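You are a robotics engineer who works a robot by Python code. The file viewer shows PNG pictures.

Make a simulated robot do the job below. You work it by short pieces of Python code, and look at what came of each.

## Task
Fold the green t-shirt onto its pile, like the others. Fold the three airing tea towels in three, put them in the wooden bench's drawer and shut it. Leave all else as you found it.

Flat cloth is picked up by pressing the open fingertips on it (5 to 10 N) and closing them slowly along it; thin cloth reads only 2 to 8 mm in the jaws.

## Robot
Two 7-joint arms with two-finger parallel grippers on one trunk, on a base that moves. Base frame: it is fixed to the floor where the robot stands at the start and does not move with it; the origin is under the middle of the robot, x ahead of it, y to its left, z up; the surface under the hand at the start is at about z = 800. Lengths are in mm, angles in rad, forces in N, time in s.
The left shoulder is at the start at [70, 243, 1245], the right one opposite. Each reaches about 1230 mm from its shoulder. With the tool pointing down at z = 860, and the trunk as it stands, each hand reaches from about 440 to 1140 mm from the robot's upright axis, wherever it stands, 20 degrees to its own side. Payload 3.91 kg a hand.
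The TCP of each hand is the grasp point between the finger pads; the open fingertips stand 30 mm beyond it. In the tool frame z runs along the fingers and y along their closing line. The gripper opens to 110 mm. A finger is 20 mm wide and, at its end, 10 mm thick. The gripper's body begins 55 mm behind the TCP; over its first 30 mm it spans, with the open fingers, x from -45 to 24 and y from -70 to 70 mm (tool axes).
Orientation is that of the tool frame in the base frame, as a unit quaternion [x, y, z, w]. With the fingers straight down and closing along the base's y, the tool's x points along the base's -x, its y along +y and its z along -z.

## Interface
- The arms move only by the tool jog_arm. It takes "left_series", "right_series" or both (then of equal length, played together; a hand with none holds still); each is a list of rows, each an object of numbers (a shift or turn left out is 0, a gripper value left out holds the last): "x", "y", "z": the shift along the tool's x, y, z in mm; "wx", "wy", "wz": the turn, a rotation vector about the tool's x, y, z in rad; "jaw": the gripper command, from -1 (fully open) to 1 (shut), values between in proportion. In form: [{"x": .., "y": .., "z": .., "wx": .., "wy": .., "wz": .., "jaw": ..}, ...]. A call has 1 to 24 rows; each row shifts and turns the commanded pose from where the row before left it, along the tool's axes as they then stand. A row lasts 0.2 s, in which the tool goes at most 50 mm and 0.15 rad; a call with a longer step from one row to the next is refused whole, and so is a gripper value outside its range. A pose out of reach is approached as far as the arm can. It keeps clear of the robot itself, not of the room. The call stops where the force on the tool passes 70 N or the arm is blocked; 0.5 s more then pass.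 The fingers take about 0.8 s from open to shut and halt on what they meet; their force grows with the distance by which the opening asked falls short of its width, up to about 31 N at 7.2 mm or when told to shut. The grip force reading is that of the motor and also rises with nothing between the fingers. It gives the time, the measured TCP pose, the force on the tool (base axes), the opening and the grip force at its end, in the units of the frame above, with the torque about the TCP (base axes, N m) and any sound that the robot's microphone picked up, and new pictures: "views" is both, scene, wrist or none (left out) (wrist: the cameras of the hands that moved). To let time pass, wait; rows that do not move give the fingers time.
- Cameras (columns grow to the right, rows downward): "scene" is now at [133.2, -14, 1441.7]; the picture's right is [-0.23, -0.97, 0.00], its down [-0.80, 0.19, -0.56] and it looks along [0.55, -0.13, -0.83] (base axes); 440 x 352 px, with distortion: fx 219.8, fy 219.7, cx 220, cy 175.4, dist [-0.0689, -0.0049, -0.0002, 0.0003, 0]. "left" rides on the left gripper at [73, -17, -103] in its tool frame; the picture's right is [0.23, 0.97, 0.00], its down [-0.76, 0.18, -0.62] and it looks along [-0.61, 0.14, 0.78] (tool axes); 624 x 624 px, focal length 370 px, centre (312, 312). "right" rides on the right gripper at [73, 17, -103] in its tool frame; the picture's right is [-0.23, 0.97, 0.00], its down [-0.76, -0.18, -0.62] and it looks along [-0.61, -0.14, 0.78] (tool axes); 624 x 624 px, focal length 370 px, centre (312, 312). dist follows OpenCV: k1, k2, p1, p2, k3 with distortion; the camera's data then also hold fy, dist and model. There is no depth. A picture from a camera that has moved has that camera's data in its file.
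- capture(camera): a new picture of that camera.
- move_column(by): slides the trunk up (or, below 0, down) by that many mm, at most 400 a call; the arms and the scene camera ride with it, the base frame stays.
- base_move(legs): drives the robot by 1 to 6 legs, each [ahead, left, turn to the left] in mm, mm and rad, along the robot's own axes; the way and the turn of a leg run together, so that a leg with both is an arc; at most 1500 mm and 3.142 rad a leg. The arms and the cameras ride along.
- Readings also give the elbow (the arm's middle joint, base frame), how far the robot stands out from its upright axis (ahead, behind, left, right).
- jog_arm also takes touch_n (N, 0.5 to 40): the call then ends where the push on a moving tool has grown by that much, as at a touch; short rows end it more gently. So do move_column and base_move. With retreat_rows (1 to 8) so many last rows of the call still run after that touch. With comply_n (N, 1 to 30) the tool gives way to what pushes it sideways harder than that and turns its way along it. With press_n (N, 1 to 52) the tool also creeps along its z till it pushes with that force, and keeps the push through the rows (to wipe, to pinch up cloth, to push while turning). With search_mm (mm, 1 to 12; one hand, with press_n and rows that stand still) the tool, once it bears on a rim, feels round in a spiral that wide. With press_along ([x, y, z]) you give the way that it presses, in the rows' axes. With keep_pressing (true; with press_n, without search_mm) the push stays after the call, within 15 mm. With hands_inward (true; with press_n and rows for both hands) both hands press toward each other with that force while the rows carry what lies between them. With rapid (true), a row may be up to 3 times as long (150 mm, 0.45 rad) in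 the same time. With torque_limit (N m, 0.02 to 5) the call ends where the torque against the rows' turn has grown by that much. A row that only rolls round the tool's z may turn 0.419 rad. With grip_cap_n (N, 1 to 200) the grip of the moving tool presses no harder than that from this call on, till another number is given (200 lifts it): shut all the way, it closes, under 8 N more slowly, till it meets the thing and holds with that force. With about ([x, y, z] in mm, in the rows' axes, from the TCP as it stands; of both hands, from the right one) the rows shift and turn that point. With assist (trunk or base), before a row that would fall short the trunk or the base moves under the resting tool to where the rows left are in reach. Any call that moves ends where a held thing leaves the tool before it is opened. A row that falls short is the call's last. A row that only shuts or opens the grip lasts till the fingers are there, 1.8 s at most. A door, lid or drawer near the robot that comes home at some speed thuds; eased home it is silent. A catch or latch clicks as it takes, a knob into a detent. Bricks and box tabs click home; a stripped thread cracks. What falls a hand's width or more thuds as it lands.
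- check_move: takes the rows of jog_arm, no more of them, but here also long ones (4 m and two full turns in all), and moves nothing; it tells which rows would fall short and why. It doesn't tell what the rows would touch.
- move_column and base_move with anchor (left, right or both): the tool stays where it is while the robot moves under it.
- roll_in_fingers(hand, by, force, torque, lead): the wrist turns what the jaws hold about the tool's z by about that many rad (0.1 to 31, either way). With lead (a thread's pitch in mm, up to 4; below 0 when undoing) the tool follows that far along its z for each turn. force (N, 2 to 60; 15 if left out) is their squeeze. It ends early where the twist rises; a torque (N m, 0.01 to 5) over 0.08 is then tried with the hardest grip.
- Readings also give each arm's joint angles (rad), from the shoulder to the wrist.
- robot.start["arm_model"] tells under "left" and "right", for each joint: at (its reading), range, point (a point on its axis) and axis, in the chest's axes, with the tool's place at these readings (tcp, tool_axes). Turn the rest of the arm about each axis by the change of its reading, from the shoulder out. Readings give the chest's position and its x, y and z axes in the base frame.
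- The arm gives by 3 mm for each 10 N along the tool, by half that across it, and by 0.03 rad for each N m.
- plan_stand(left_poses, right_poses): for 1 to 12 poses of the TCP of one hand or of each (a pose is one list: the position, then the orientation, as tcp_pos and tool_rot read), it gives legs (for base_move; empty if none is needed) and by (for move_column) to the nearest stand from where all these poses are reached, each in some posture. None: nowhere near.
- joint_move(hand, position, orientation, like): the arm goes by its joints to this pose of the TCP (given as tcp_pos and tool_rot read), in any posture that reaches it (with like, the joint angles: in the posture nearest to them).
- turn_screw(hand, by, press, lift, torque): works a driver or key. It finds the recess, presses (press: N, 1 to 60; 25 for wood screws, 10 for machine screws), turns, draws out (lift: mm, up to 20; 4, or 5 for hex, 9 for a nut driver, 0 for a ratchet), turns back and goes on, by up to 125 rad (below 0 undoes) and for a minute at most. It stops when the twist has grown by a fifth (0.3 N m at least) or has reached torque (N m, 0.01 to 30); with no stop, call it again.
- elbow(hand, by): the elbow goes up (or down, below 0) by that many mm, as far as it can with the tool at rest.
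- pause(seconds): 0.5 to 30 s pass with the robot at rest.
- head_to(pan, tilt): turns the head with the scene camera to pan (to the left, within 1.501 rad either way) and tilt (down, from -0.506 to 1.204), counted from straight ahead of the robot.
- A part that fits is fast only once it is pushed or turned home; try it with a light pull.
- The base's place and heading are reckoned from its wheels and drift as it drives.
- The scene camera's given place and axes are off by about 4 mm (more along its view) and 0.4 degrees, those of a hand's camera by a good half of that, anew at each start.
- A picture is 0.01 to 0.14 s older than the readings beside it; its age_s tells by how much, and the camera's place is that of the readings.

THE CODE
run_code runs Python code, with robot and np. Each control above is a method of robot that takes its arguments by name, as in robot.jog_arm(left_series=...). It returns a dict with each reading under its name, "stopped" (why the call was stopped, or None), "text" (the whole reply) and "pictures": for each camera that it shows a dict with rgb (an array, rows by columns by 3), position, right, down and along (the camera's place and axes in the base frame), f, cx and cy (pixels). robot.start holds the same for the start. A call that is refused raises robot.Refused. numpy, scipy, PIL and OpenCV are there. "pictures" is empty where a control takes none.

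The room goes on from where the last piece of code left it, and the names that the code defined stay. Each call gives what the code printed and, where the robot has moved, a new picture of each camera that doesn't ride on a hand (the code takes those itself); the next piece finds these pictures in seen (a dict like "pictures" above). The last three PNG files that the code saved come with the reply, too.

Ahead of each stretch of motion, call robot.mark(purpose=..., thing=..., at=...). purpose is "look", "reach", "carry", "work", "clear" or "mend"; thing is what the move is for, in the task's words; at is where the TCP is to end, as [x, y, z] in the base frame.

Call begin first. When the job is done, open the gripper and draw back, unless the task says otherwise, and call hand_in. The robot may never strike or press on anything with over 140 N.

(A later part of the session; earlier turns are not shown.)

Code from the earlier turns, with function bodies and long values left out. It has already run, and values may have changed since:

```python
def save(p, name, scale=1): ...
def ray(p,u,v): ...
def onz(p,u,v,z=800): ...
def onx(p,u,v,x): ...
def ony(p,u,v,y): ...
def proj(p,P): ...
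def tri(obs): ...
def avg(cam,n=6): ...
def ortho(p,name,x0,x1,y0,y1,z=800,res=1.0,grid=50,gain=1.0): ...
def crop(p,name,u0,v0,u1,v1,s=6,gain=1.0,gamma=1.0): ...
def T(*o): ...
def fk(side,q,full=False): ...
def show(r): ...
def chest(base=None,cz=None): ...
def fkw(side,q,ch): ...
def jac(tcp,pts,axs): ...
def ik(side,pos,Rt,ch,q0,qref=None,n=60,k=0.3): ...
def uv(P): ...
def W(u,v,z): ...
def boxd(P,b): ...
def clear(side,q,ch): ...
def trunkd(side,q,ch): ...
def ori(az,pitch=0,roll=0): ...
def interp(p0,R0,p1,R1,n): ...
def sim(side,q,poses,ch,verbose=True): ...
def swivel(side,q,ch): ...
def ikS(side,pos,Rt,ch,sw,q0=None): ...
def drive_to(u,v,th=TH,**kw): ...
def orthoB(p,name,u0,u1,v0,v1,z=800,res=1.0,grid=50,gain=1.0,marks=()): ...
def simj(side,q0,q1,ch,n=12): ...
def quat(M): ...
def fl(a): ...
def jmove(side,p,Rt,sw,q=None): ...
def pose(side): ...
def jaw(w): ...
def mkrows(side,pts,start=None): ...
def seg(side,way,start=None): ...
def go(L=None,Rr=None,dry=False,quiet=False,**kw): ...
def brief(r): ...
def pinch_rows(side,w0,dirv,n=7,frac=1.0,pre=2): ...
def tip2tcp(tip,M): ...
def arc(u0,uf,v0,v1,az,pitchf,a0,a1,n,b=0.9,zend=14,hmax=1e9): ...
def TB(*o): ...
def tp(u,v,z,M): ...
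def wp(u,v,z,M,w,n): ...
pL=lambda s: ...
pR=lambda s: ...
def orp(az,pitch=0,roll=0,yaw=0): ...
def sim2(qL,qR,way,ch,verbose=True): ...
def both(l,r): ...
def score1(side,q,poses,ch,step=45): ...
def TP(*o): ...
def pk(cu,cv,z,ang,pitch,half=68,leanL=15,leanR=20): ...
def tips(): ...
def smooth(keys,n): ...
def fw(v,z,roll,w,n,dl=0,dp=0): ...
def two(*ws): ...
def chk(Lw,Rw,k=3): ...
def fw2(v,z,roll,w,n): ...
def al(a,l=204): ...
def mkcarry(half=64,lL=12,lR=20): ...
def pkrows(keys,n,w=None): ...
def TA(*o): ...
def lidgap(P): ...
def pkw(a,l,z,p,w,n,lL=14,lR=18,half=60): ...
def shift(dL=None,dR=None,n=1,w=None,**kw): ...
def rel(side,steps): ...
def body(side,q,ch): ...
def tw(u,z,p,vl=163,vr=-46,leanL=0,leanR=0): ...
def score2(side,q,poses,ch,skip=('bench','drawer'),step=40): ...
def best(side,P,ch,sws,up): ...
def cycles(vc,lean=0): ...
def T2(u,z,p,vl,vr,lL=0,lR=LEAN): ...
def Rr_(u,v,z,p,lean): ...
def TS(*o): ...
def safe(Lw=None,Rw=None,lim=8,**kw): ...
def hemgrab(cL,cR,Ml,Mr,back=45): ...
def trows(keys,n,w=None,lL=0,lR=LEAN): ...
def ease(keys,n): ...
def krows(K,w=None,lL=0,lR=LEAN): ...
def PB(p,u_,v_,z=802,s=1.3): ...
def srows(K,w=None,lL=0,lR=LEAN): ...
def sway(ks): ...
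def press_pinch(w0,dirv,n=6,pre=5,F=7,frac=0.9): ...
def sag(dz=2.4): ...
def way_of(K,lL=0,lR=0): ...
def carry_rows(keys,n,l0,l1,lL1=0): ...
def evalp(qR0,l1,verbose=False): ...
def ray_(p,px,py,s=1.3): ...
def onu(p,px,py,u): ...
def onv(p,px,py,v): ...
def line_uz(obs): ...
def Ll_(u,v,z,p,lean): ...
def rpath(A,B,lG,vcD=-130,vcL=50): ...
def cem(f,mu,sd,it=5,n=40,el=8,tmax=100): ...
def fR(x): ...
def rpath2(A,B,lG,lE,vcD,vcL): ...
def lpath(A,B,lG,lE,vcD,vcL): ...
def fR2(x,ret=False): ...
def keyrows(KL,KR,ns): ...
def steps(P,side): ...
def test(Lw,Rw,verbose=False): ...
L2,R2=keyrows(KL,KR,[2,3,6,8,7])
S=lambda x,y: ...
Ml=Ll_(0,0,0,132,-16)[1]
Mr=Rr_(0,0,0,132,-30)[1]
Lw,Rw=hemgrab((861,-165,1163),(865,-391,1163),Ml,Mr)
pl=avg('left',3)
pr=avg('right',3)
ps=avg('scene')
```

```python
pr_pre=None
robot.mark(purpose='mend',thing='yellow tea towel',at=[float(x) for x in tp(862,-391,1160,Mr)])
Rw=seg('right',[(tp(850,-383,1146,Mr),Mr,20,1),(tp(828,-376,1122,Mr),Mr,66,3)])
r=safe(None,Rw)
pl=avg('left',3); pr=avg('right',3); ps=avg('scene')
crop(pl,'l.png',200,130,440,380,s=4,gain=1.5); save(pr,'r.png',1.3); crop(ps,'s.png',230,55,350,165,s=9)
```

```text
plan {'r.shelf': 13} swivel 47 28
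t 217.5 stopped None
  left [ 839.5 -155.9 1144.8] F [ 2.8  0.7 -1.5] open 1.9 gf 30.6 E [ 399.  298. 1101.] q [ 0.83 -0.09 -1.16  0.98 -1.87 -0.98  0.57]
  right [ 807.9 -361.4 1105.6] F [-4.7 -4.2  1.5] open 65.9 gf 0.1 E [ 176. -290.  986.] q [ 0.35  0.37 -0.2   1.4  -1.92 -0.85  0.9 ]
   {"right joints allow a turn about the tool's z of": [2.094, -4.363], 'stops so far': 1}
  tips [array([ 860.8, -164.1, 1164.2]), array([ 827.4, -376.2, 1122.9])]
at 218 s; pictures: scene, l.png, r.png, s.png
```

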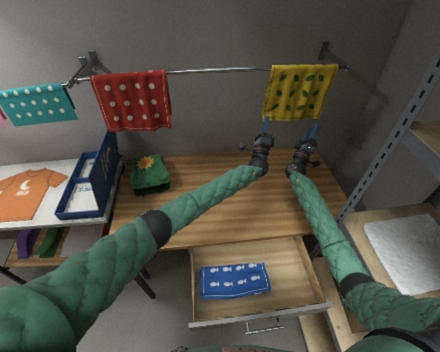

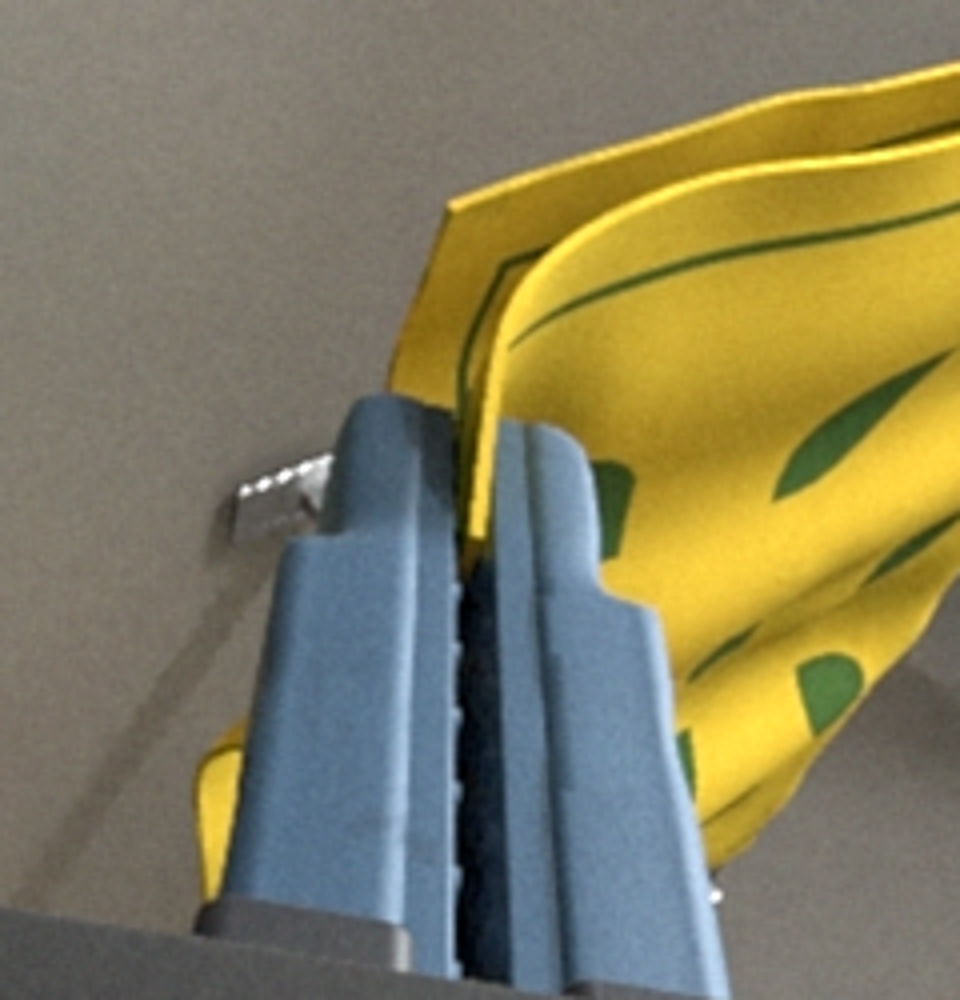

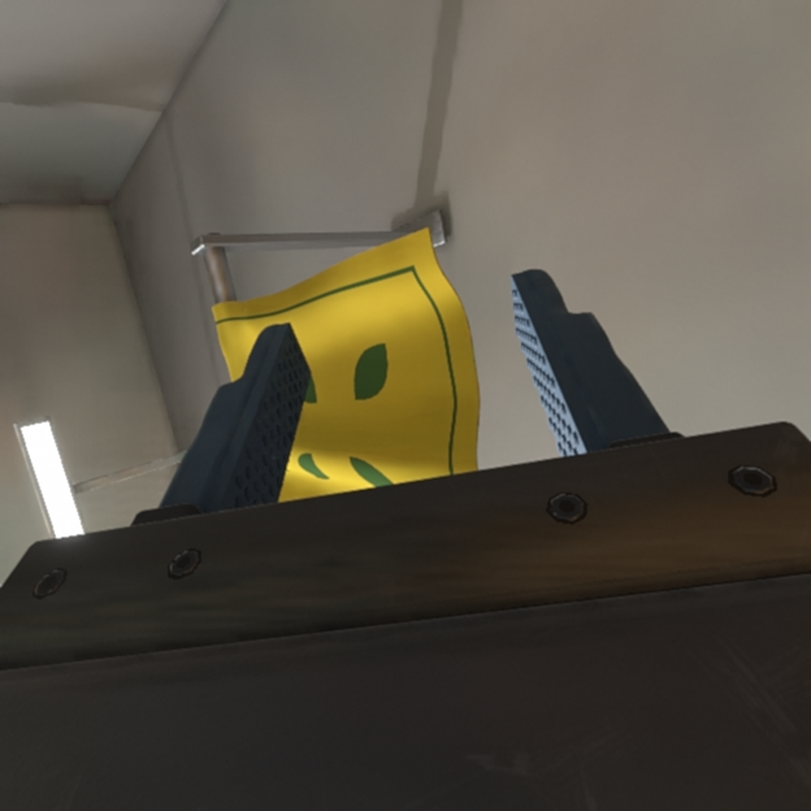

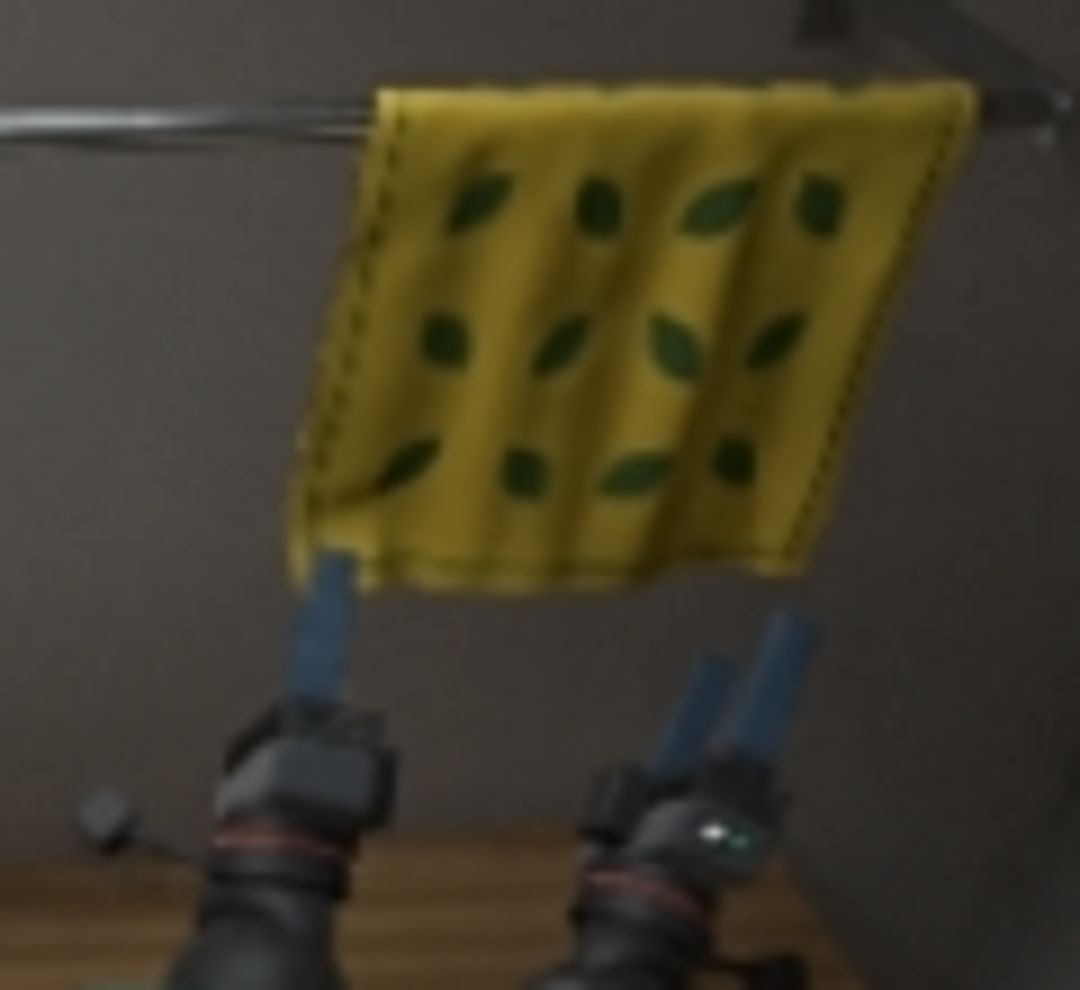

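```python
print('BR',TS((pr,428,227,1.3),S(803,575)),'stripe',TS((pr,413,267,1.3),S(788,551)))
print(uv(np.array(pr['position'])))
hem=[(428,227),(433,250),(444,272),(460,300),(471,335),(478,380),(479,420),(478,468)]
for z in(1132,1136):
    print(z,[tuple(float(a) for a in PB(pr,*q,z=z)) for q in hem])
print('scene',[tuple(float(a) for a in PB(ps,230*9+x,55*9+y,z=1133,s=9)) for x,y in[(803,575),(770,576),(740,570),(705,563),(670,573),(640,588),(600,592)]])
```

```text
BR (array([ 856.9, -407.6, 1132. ]), np.float64(4.2)) stripe (array([ 858.9, -396.4, 1145.2]), np.float64(4.2))
[ 725.5  -373.62 1009.5 ]
1132 [(855.4, -409.5), (855.7, -401.5), (859.3, -393.5), (865.2, -382.7), (867.8, -369.0), (867.1, -351.6), (863.6, -336.5), (858.0, -318.9)]
1136 [(859.6, -410.7), (860.0, -402.4), (863.7, -394.1), (869.7, -383.0), (872.4, -368.9), (871.8, -350.8), (868.1, -335.3), (862.4, -317.1)]
scene [(855.6, -403.9), (856.3, -386.6), (863.0, -373.5), (871.0, -358.2), (863.7, -336.7), (852.0, -316.3), (850.5, -295.0)]
at 218 s; pictures: none, as the robot has not moved
```

```python
c=(873,-397,1168)
Rw=seg('right',[(tp(856,-387,1148,Mr),Mr,66,2),(tp(*c,Mr),Mr,66,2),(None,None,66,1),(None,None,48,1),(None,None,32,1),(None,None,16,1),(None,None,0,3)])
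r=safe(None,Rw)
pr=avg('right',3); ps=avg('scene')
save(pr,'r.png',1.3); crop(ps,'s.png',230,55,350,165,s=9)
```

```text
plan {'r.shelf': 13} swivel 47 27
t 221.8 stopped None
  left [ 839.6 -156.  1144.6] F [ 2.7  0.8 -1.2] open 1.9 gf 31.2 E [ 399.  298. 1101.] q [ 0.83 -0.09 -1.16  0.98 -1.87 -0.98  0.56]
  right [ 853.9 -382.1 1150.6] F [-4.5 -4.5  1.3] open 2.2 gf 31.1 E [ 223. -292. 1011.] q [ 0.45  0.38 -0.2   1.32 -1.89 -0.82  0.9 ]
   {'left_mean force': [2.77, 0.58, -1.14], 'right_mean force': [-4.96, -3.82, 1.37], "right joints allow a turn about the tool's z of": [2.094, -4.363], 'stops so far': 1}
  tips [array([ 860.9, -164.2, 1164. ]), array([ 873.1, -397.3, 1168. ])]
at 222 s; pictures: scene, r.png, s.png
```

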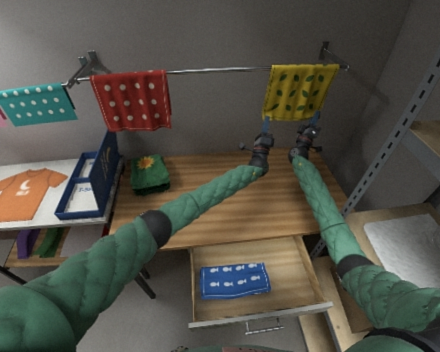

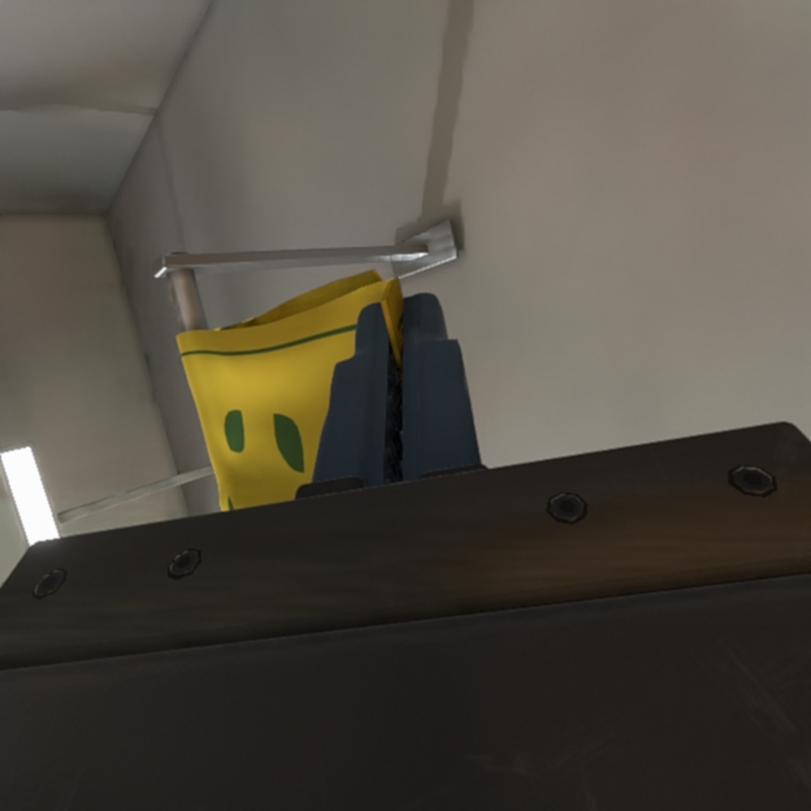

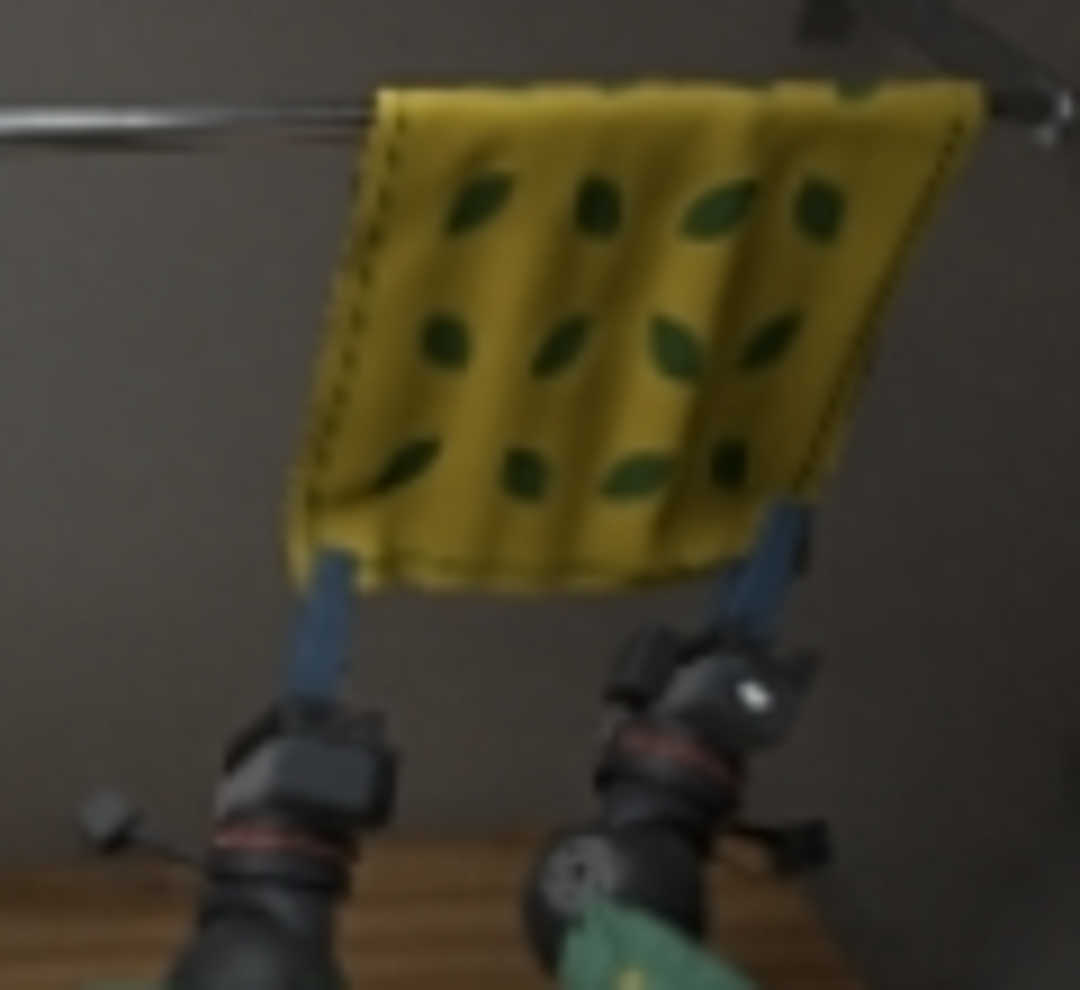

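```python
KL=[(861,-164,1164,132,-16,0),(805,-146,1188,132,-16,0),(715,-80,1240,131,-16,0),(585,40,1318,130,-16,0)]
KR=[(873,-397,1168,132,-30,0),(809,-380,1188,132,-30,0),(717,-314,1238,131,-30,0),(585,-194,1316,130,-30,0)]
Lw,Rw=keyrows(KL,KR,[4,5,8]); test(Lw,Rw)
robot.mark(purpose='carry',thing='yellow tea towel',at=[float(x) for x in Rw[-1][0]])
r=safe(Lw,Rw)
pl=avg('left',2); pr=avg('right',2); ps=avg('scene',3)
save(pl,'l.png',1.0); save(pr,'r.png',1.0); save(ps,'s.png',2.5)
```

```text
{'l.trunk': 41, 'l.jm': 31, 'r.shelf': 10, 'r.jm': 27} sw 36 9 [ 0.46  0.33 -0.97  2.12 -1.43 -0.77 -0.23] [ 0.04  0.14 -0.14  2.24 -1.53 -0.68  0.01] steps (26, np.float64(0.008)) (26, np.float64(0.013)) 17
plan {'r.shelf': 10} swivel 36 9
t 226.3 stopped None
  left [ 562.3   49.5 1301.2] F [ 3.   0.9 -1.5] open 1.9 gf 30.5 E [250. 534. 993.] q [ 0.46  0.34 -0.98  2.12 -1.44 -0.77 -0.23]
  right [ 565.9 -176.8 1299.6] F [-4.4 -4.1  1.4] open 2.2 gf 31.1 E [  26. -154.  915.] q [ 0.03  0.12 -0.13  2.24 -1.56 -0.67  0.02]
   {"left joints allow a turn about the tool's z of": [2.793, -3.142], "right joints allow a turn about the tool's z of": [2.967, -2.967], 'stops so far': 1}
  tips [array([ 584.5,   41.1, 1319.7]), array([ 585.8, -191.7, 1316.3])]
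at 231 s; pictures: scene, l.png, r.png, s.png
```

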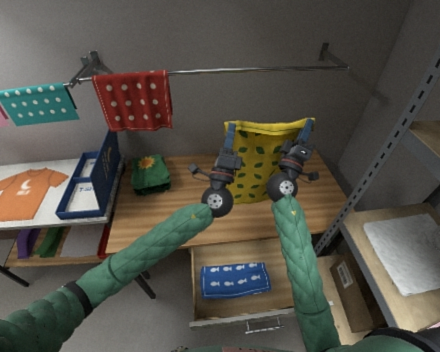

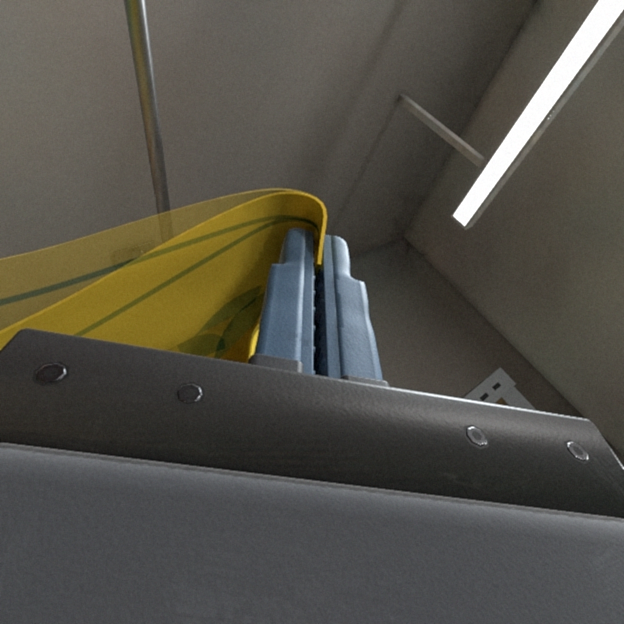

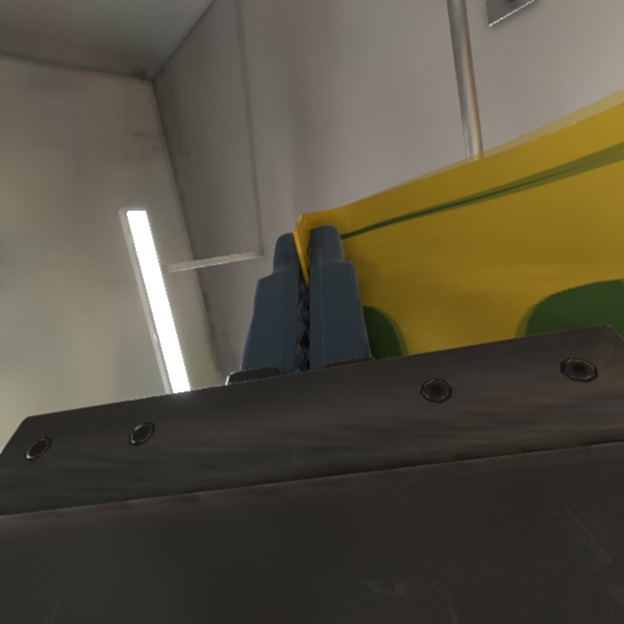

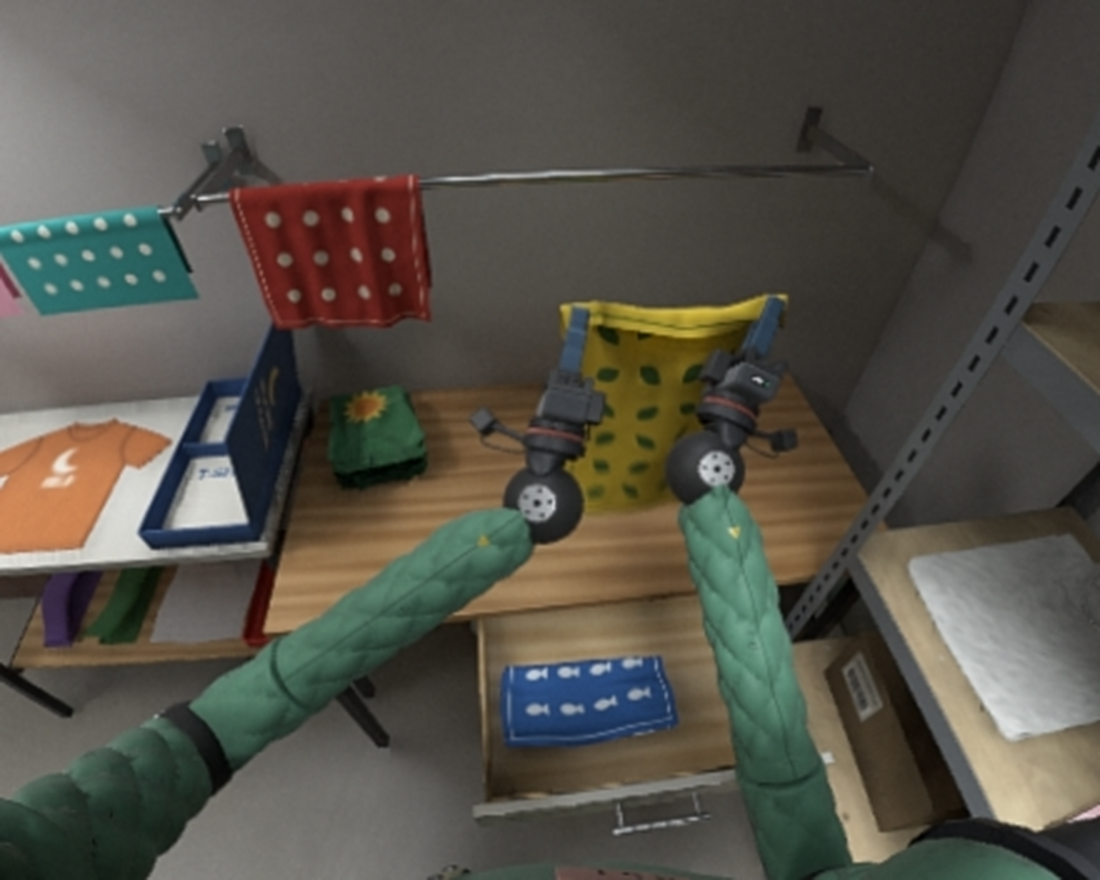

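```python
K=ease([(585,1318,-75,130,116.5,0),(705,1297,-15,122,116.5,0.5),(825,1262,45,112,116.5,1)],14)
Lw=[];Rw=[]
for k in K:
    l,r_=srows([(k[0],k[1],k[2],k[3],k[4],0)],lL=-16+12*k[5],lR=-30+14*k[5]); Lw+=l; Rw+=r_
test(Lw,Rw)
robot.mark(purpose='carry',thing='yellow tea towel',at=[float(x) for x in Rw[-1][0]])
r=safe(Lw,Rw)
```

```text
{'l.jm': 39, 'r.jm': 27} sw 38 10 [ 0.57  0.34 -0.76  1.79 -1.07 -0.77 -0.18] [ 0.36  0.08 -0.27  1.81 -1.18 -0.56 -0.35] steps (34, np.float64(0.05)) (34, np.float64(0.052)) 14
plan {} swivel 38 10
t 235.6 stopped None
  left [ 798.2  161.5 1249.1] F [ 2.2  0.9 -1.2] open 1.9 gf 31.4 E [ 303.  536. 1027.] q [ 0.56  0.34 -0.76  1.8  -1.09 -0.77 -0.18]
  right [ 799.1  -63.6 1250.9] F [-4.3 -3.7  1.8] open 2.2 gf 31.0 E [ 193. -131.  955.] q [ 0.35  0.08 -0.26  1.82 -1.2  -0.55 -0.34]
   {"left joints allow a turn about the tool's z of": [3.84, -2.269], "right joints allow a turn about the tool's z of": [0.873, -4.014], 'stops so far': 1}
  tips [array([ 825.9,  159.4, 1260.4]), array([ 825.8,  -71.8, 1261.8])]
at 236 s; pictures: scene
```

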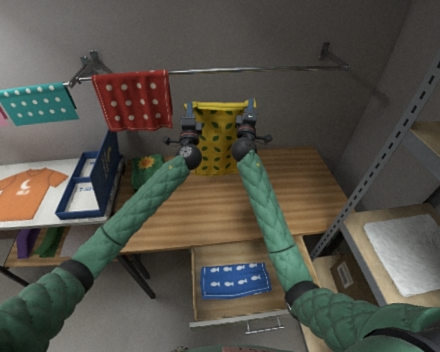

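```python
pl=avg('left',2); pr=avg('right',2); ps=avg('scene',5)
save(pl,'l.png',1.0); save(pr,'r.png',1.0); crop(ps,'s.png',150,70,310,220,s=7)
```

```text
at 236 s; pictures: l.png, r.png, s.png
```

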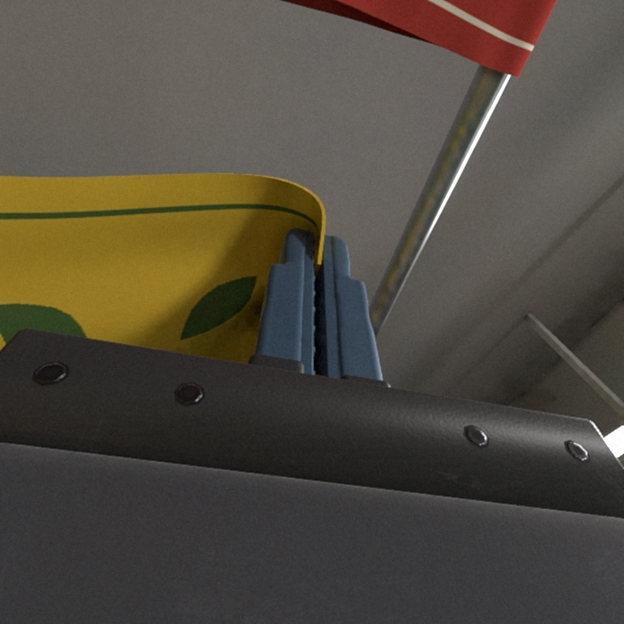

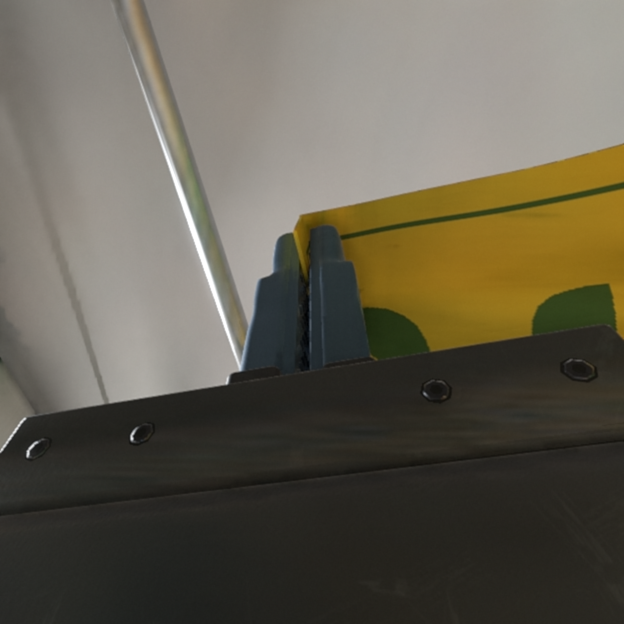

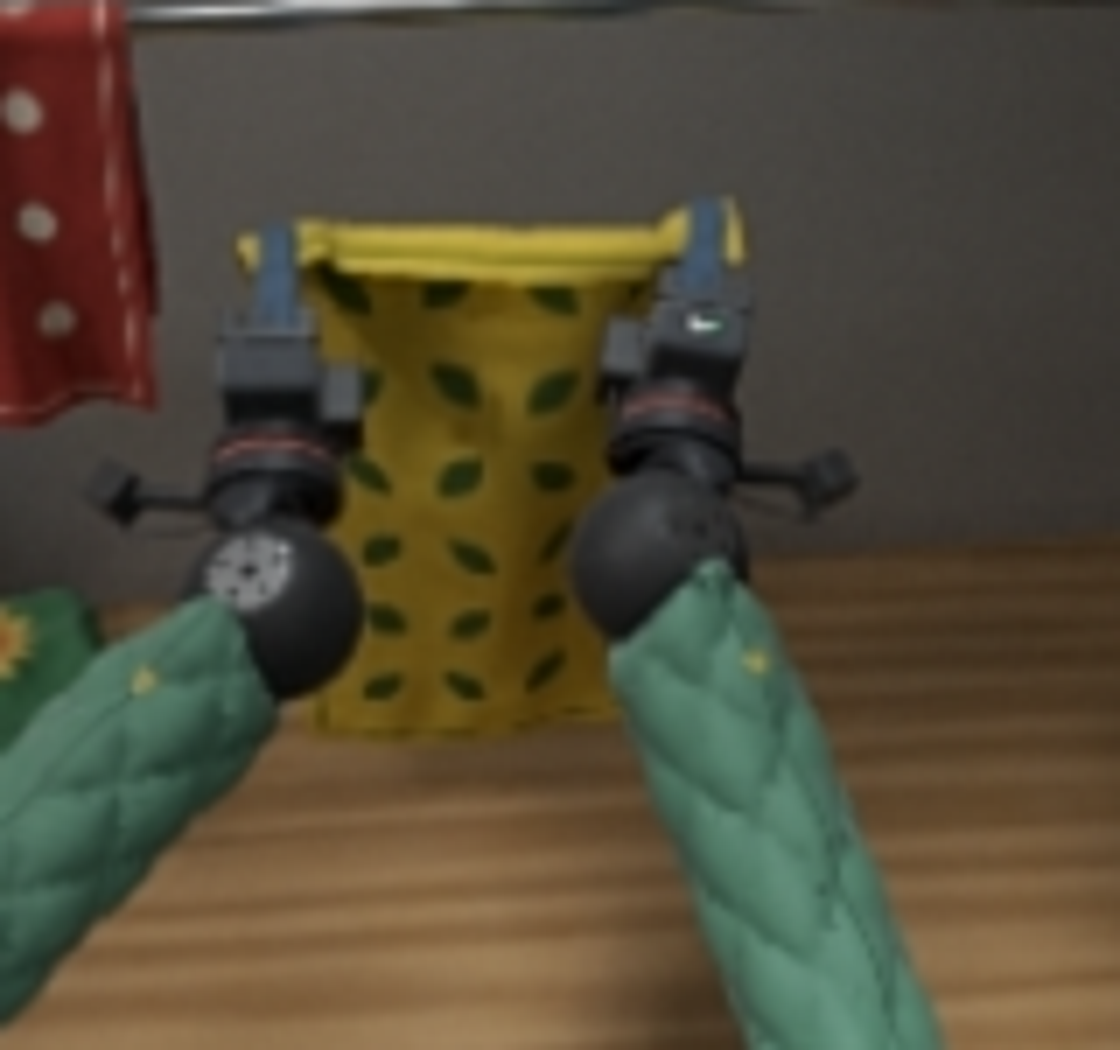

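```python
def intool(side,p,px,py,s=1.0):
    t,M=pose(side); c=np.array(p['position']); d=(np.array(p['along'])+np.array(p['right'])*(px/s-p['cx'])/p['f']+np.array(p['down'])*(py/s-p['cy'])/p['f'])
    c=M.T@(c-t); d=M.T@d
    return [np.round(c+d*(x-c[0])/d[0],1) for x in(10,20,30)], np.round(c+d*(0-c[1])/d[1],1)
print('L corner',intool('left',pl,319,266)); print('R corner',intool('right',pr,305,283), intool('right',pr,296,232))
for z in(840,855,870):
    print(z,[tuple(float(a) for a in PB(ps,150*7+x,70*7+y,z=z,s=7)) for x,y in[(312,738),(450,742),(615,718)]])
crop(pl,'l.png',250,160,390,320,s=6,gain=1.5); crop(pr,'r.png',240,180,380,340,s=6,gain=1.8)
```

```text
L corner ([array([10. ,  0. ,  3.2]), array([ 20. ,  -2.7, -13.7]), array([ 30. ,  -5.4, -30.6])], array([10. ,  0. ,  3.1]))
R corner ([array([10. , -0.5, -7.3]), array([ 20. ,   2.2, -22.7]), array([ 30. ,   4.9, -38. ])], array([11.7,  0. , -9.9])) ([array([10. , -4.7, 29.8]), array([20. , -1.3,  8.5]), array([ 30. ,   2.1, -12.8])], array([23.9,  0. ,  0.3]))
840 [(854.3, 180.1), (838.4, 79.5), (848.7, -45.2)]
855 [(839.8, 179.4), (824.2, 80.6), (834.3, -41.8)]
870 [(825.3, 178.7), (810.0, 81.8), (819.9, -38.4)]
at 236 s; pictures: l.png, r.png
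```

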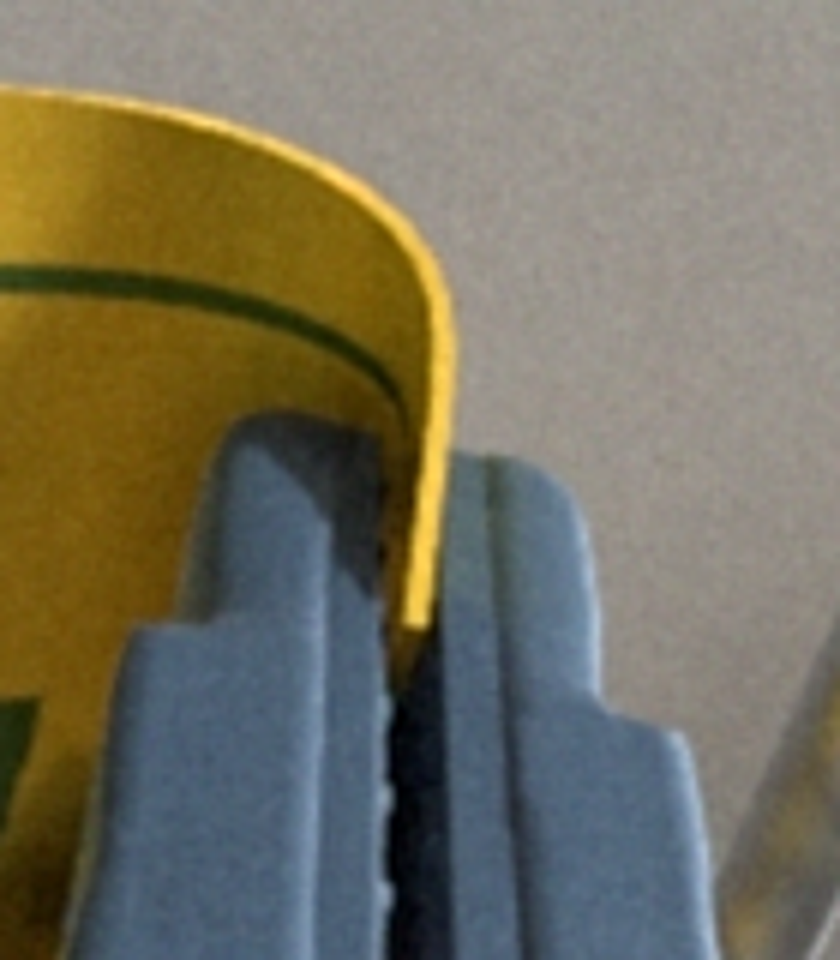

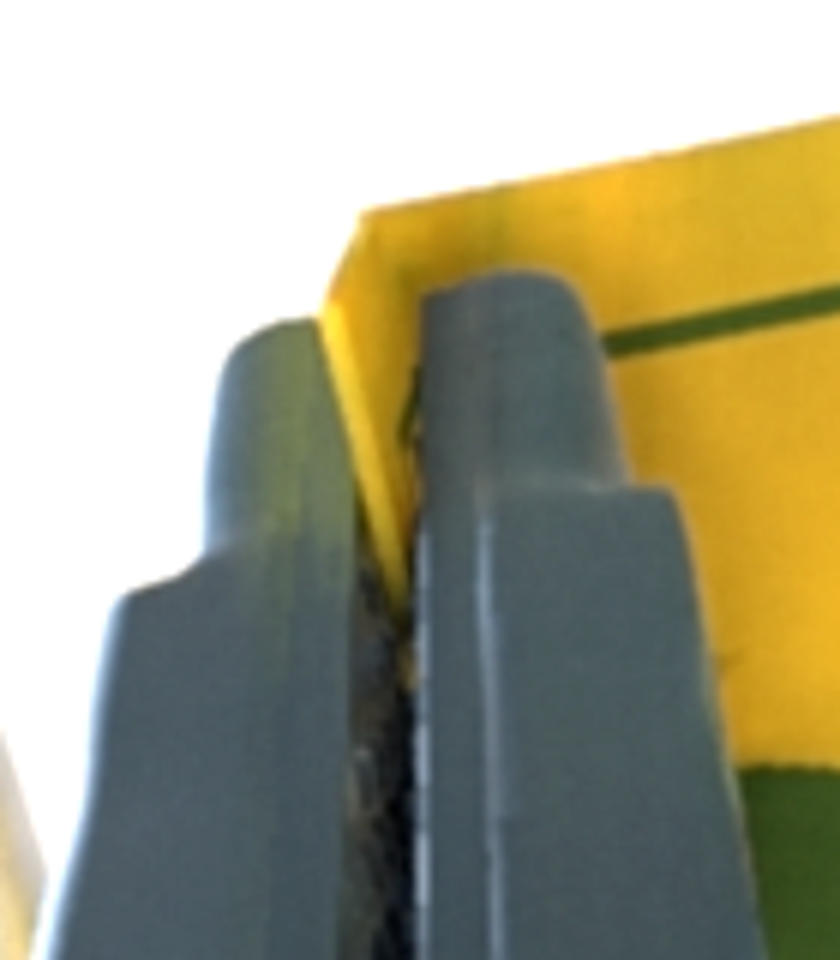

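```python
K=smooth([(826,1260,44,112,116),(821,1224,44,106,116),(790,1198,44,98,116),(680,1085,44,62,116),(600,1003,44,37,116),(520,930,44,21,116)],22)
Lw,Rw=krows(K,lL=-4,lR=-16); test(Lw,Rw)
robot.mark(purpose='work',thing='yellow tea towel',at=[float(x) for x in Rw[-1][0]])
r=safe(Lw,Rw)
pl=avg('left',3); pr=avg('right',3); ps=avg('scene',6)
save(pl,'l.png',1.3); save(pr,'r.png',1.3); orthoB(ps,'o.png',450,900,-200,280,z=803,res=0.5)
```

```text
{'l.jm': 27, 'r.jm': 16} sw 30 14 [ 0.27  0.37 -0.76  2.11  0.23 -1.73 -0.67] [ 0.03  0.22 -0.36  2.14 -0.18 -1.85 -1.24] steps (21, np.float64(0.085)) (22, np.float64(0.085)) 22
plan {'r.jm': 16} swivel 30 14
t 241.6 stopped None
  left [508.  161.5 959.2] F [0.4 0.  0. ] open 1.9 gf 31.1 E [167. 559. 964.] q [ 0.28  0.37 -0.78  2.11  0.23 -1.73 -0.66]
  right [508.  -63.8 958.2] F [-0.3 -0.5  0.4] open 1.9 gf 30.8 E [  25. -203.  922.] q [ 0.03  0.23 -0.36  2.14 -0.17 -1.84 -1.23]
   {"left joints allow a turn about the tool's z of": [3.665, -1.745], "right joints allow a turn about the tool's z of": [1.047, -3.316], 'stops so far': 1}
  tips [array([518.6, 159.4, 931.2]), array([518.3, -72. , 931.2])]
at 242 s; pictures: scene, l.png, r.png, o.png
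```

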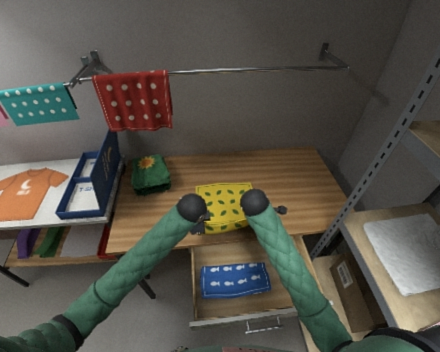

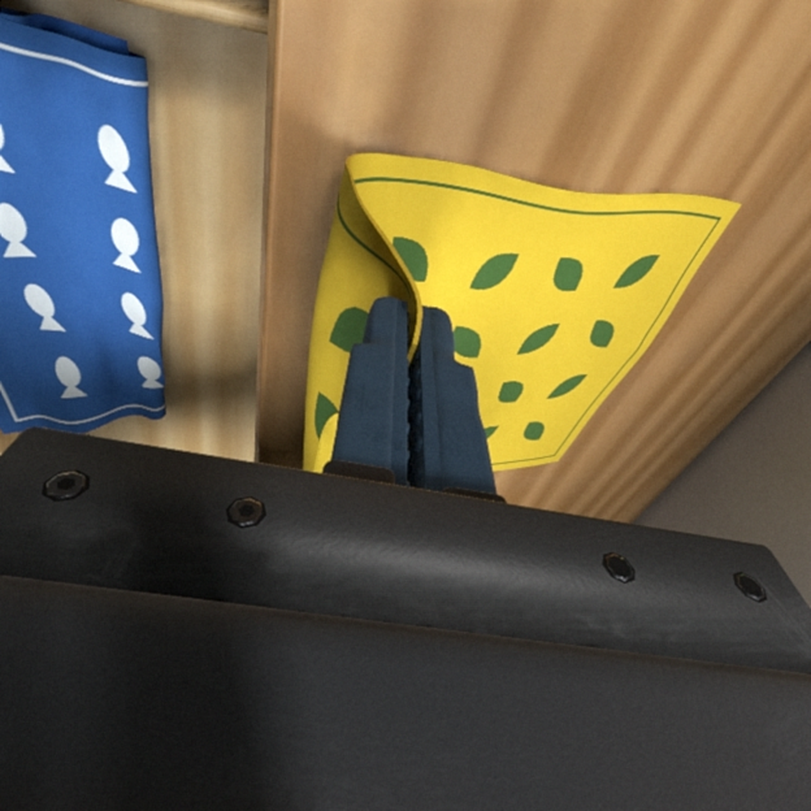

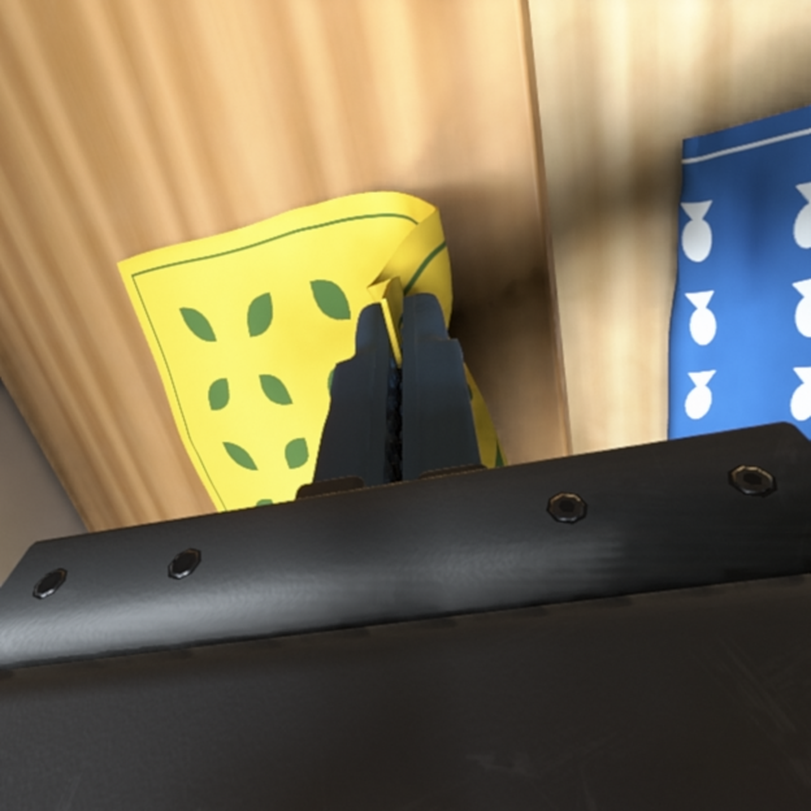

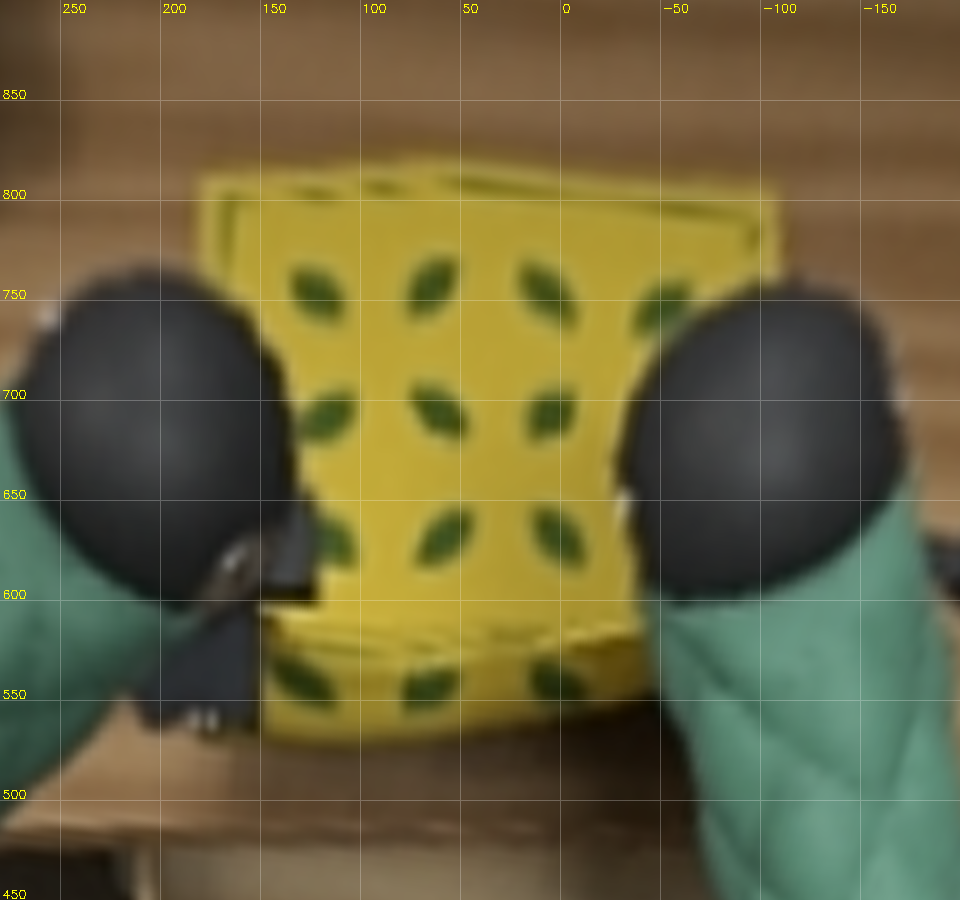

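```python
for z in(803,808):
    print(z,'L',[tuple(float(a) for a in PB(pl,*q,z=z)) for q in[(741,204),(680,194),(600,194),(540,186),(480,167),(420,156),(559,462),(640,350)]])
    print(z,'R',[tuple(float(a) for a in PB(pr,*q,z=z)) for q in[(118,263),(190,241),(270,220),(330,198),(380,191),(217,508)]])
print('far right corner, both cams',TS((pl,559,462,1.3),(pr,118,263,1.3)),TS((pl,555,456,1.3),(pr,132,276,1.3)))
```

```text
803 L [(823.2, 171.0), (759.6, 171.9), (693.9, 165.5), (648.0, 165.6), (605.3, 171.2), (569.4, 172.4), (816.3, -115.9), (822.6, 39.5)]
803 R [(817.1, -116.3), (734.1, -118.0), (660.7, -117.7), (613.5, -120.7), (580.7, -117.3), (827.5, 116.2)]
808 L [(815.7, 172.4), (753.3, 173.3), (689.0, 167.0), (644.1, 167.2), (602.2, 172.7), (567.0, 173.8), (808.9, -108.5), (815.0, 43.7)]
808 R [(810.1, -116.1), (728.7, -117.8), (656.7, -117.4), (610.3, -120.4), (578.2, -117.1), (820.3, 111.9)]
far right corner, both cams (array([ 816.8, -116.3,  802.9]), np.float64(0.2)) (array([ 806. , -104.8,  803. ]), np.float64(1.1))
at 242 s; pictures: none, as the robot has not moved
```

```python
K=smooth([(520,930,44,21,116,0),(558,905,38,13,119,2),(608,858,32,4,123,4),(646,813,29,-6,124.5,5)],11)
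Lw,Rw=srows(K,lL=-4,lR=-16); test(Lw,Rw)
robot.mark(purpose='work',thing='yellow tea towel',at=[float(x) for x in Rw[-1][0]])
r=safe(Lw,Rw)
pl=avg('left',3); pr=avg('right',3); ps=avg('scene',6)
save(pl,'l.png',1.3); save(pr,'r.png',1.3); orthoB(ps,'o.png',450,900,-200,280,z=803,res=0.5)
```

```text
{'l.bench': 10, 'l.drawer': 40, 'l.jm': 23, 'r.bench': 10, 'r.drawer': 40, 'r.jm': 4} sw 29 15 [ 0.48  0.2  -0.68  1.47  0.57 -1.77 -0.86] [ 0.33  0.15 -0.33  1.53 -0.02 -1.97 -1.38] steps (19, np.float64(0.051)) (18, np.float64(0.051)) 11
plan {'l.bench': 10, 'l.jm': 23, 'r.bench': 10, 'r.jm': 4} swivel 29 15
t 244.3 stopped None
  left [655.9 154.5 842.9] F [-0.2 -3.6  0.8] open 1.9 gf 31.5 E [268. 471. 988.] q [ 0.47  0.21 -0.67  1.48  0.57 -1.76 -0.86]
  right [645.3 -86.7 841.2] F [ 0.1  4.  -1. ] open 1.9 gf 31.3 E [ 178. -168.  953.] q [ 0.32  0.15 -0.33  1.54 -0.01 -1.96 -1.37]
   {"left joints allow a turn about the tool's z of": [2.443, -1.92], "right joints allow a turn about the tool's z of": [1.396, -2.269], 'stops so far': 1}
  tips [array([652.9, 152.1, 813.2]), array([642.4, -94.8, 812.5])]
at 244 s; pictures: scene, l.png, r.png, o.png
```

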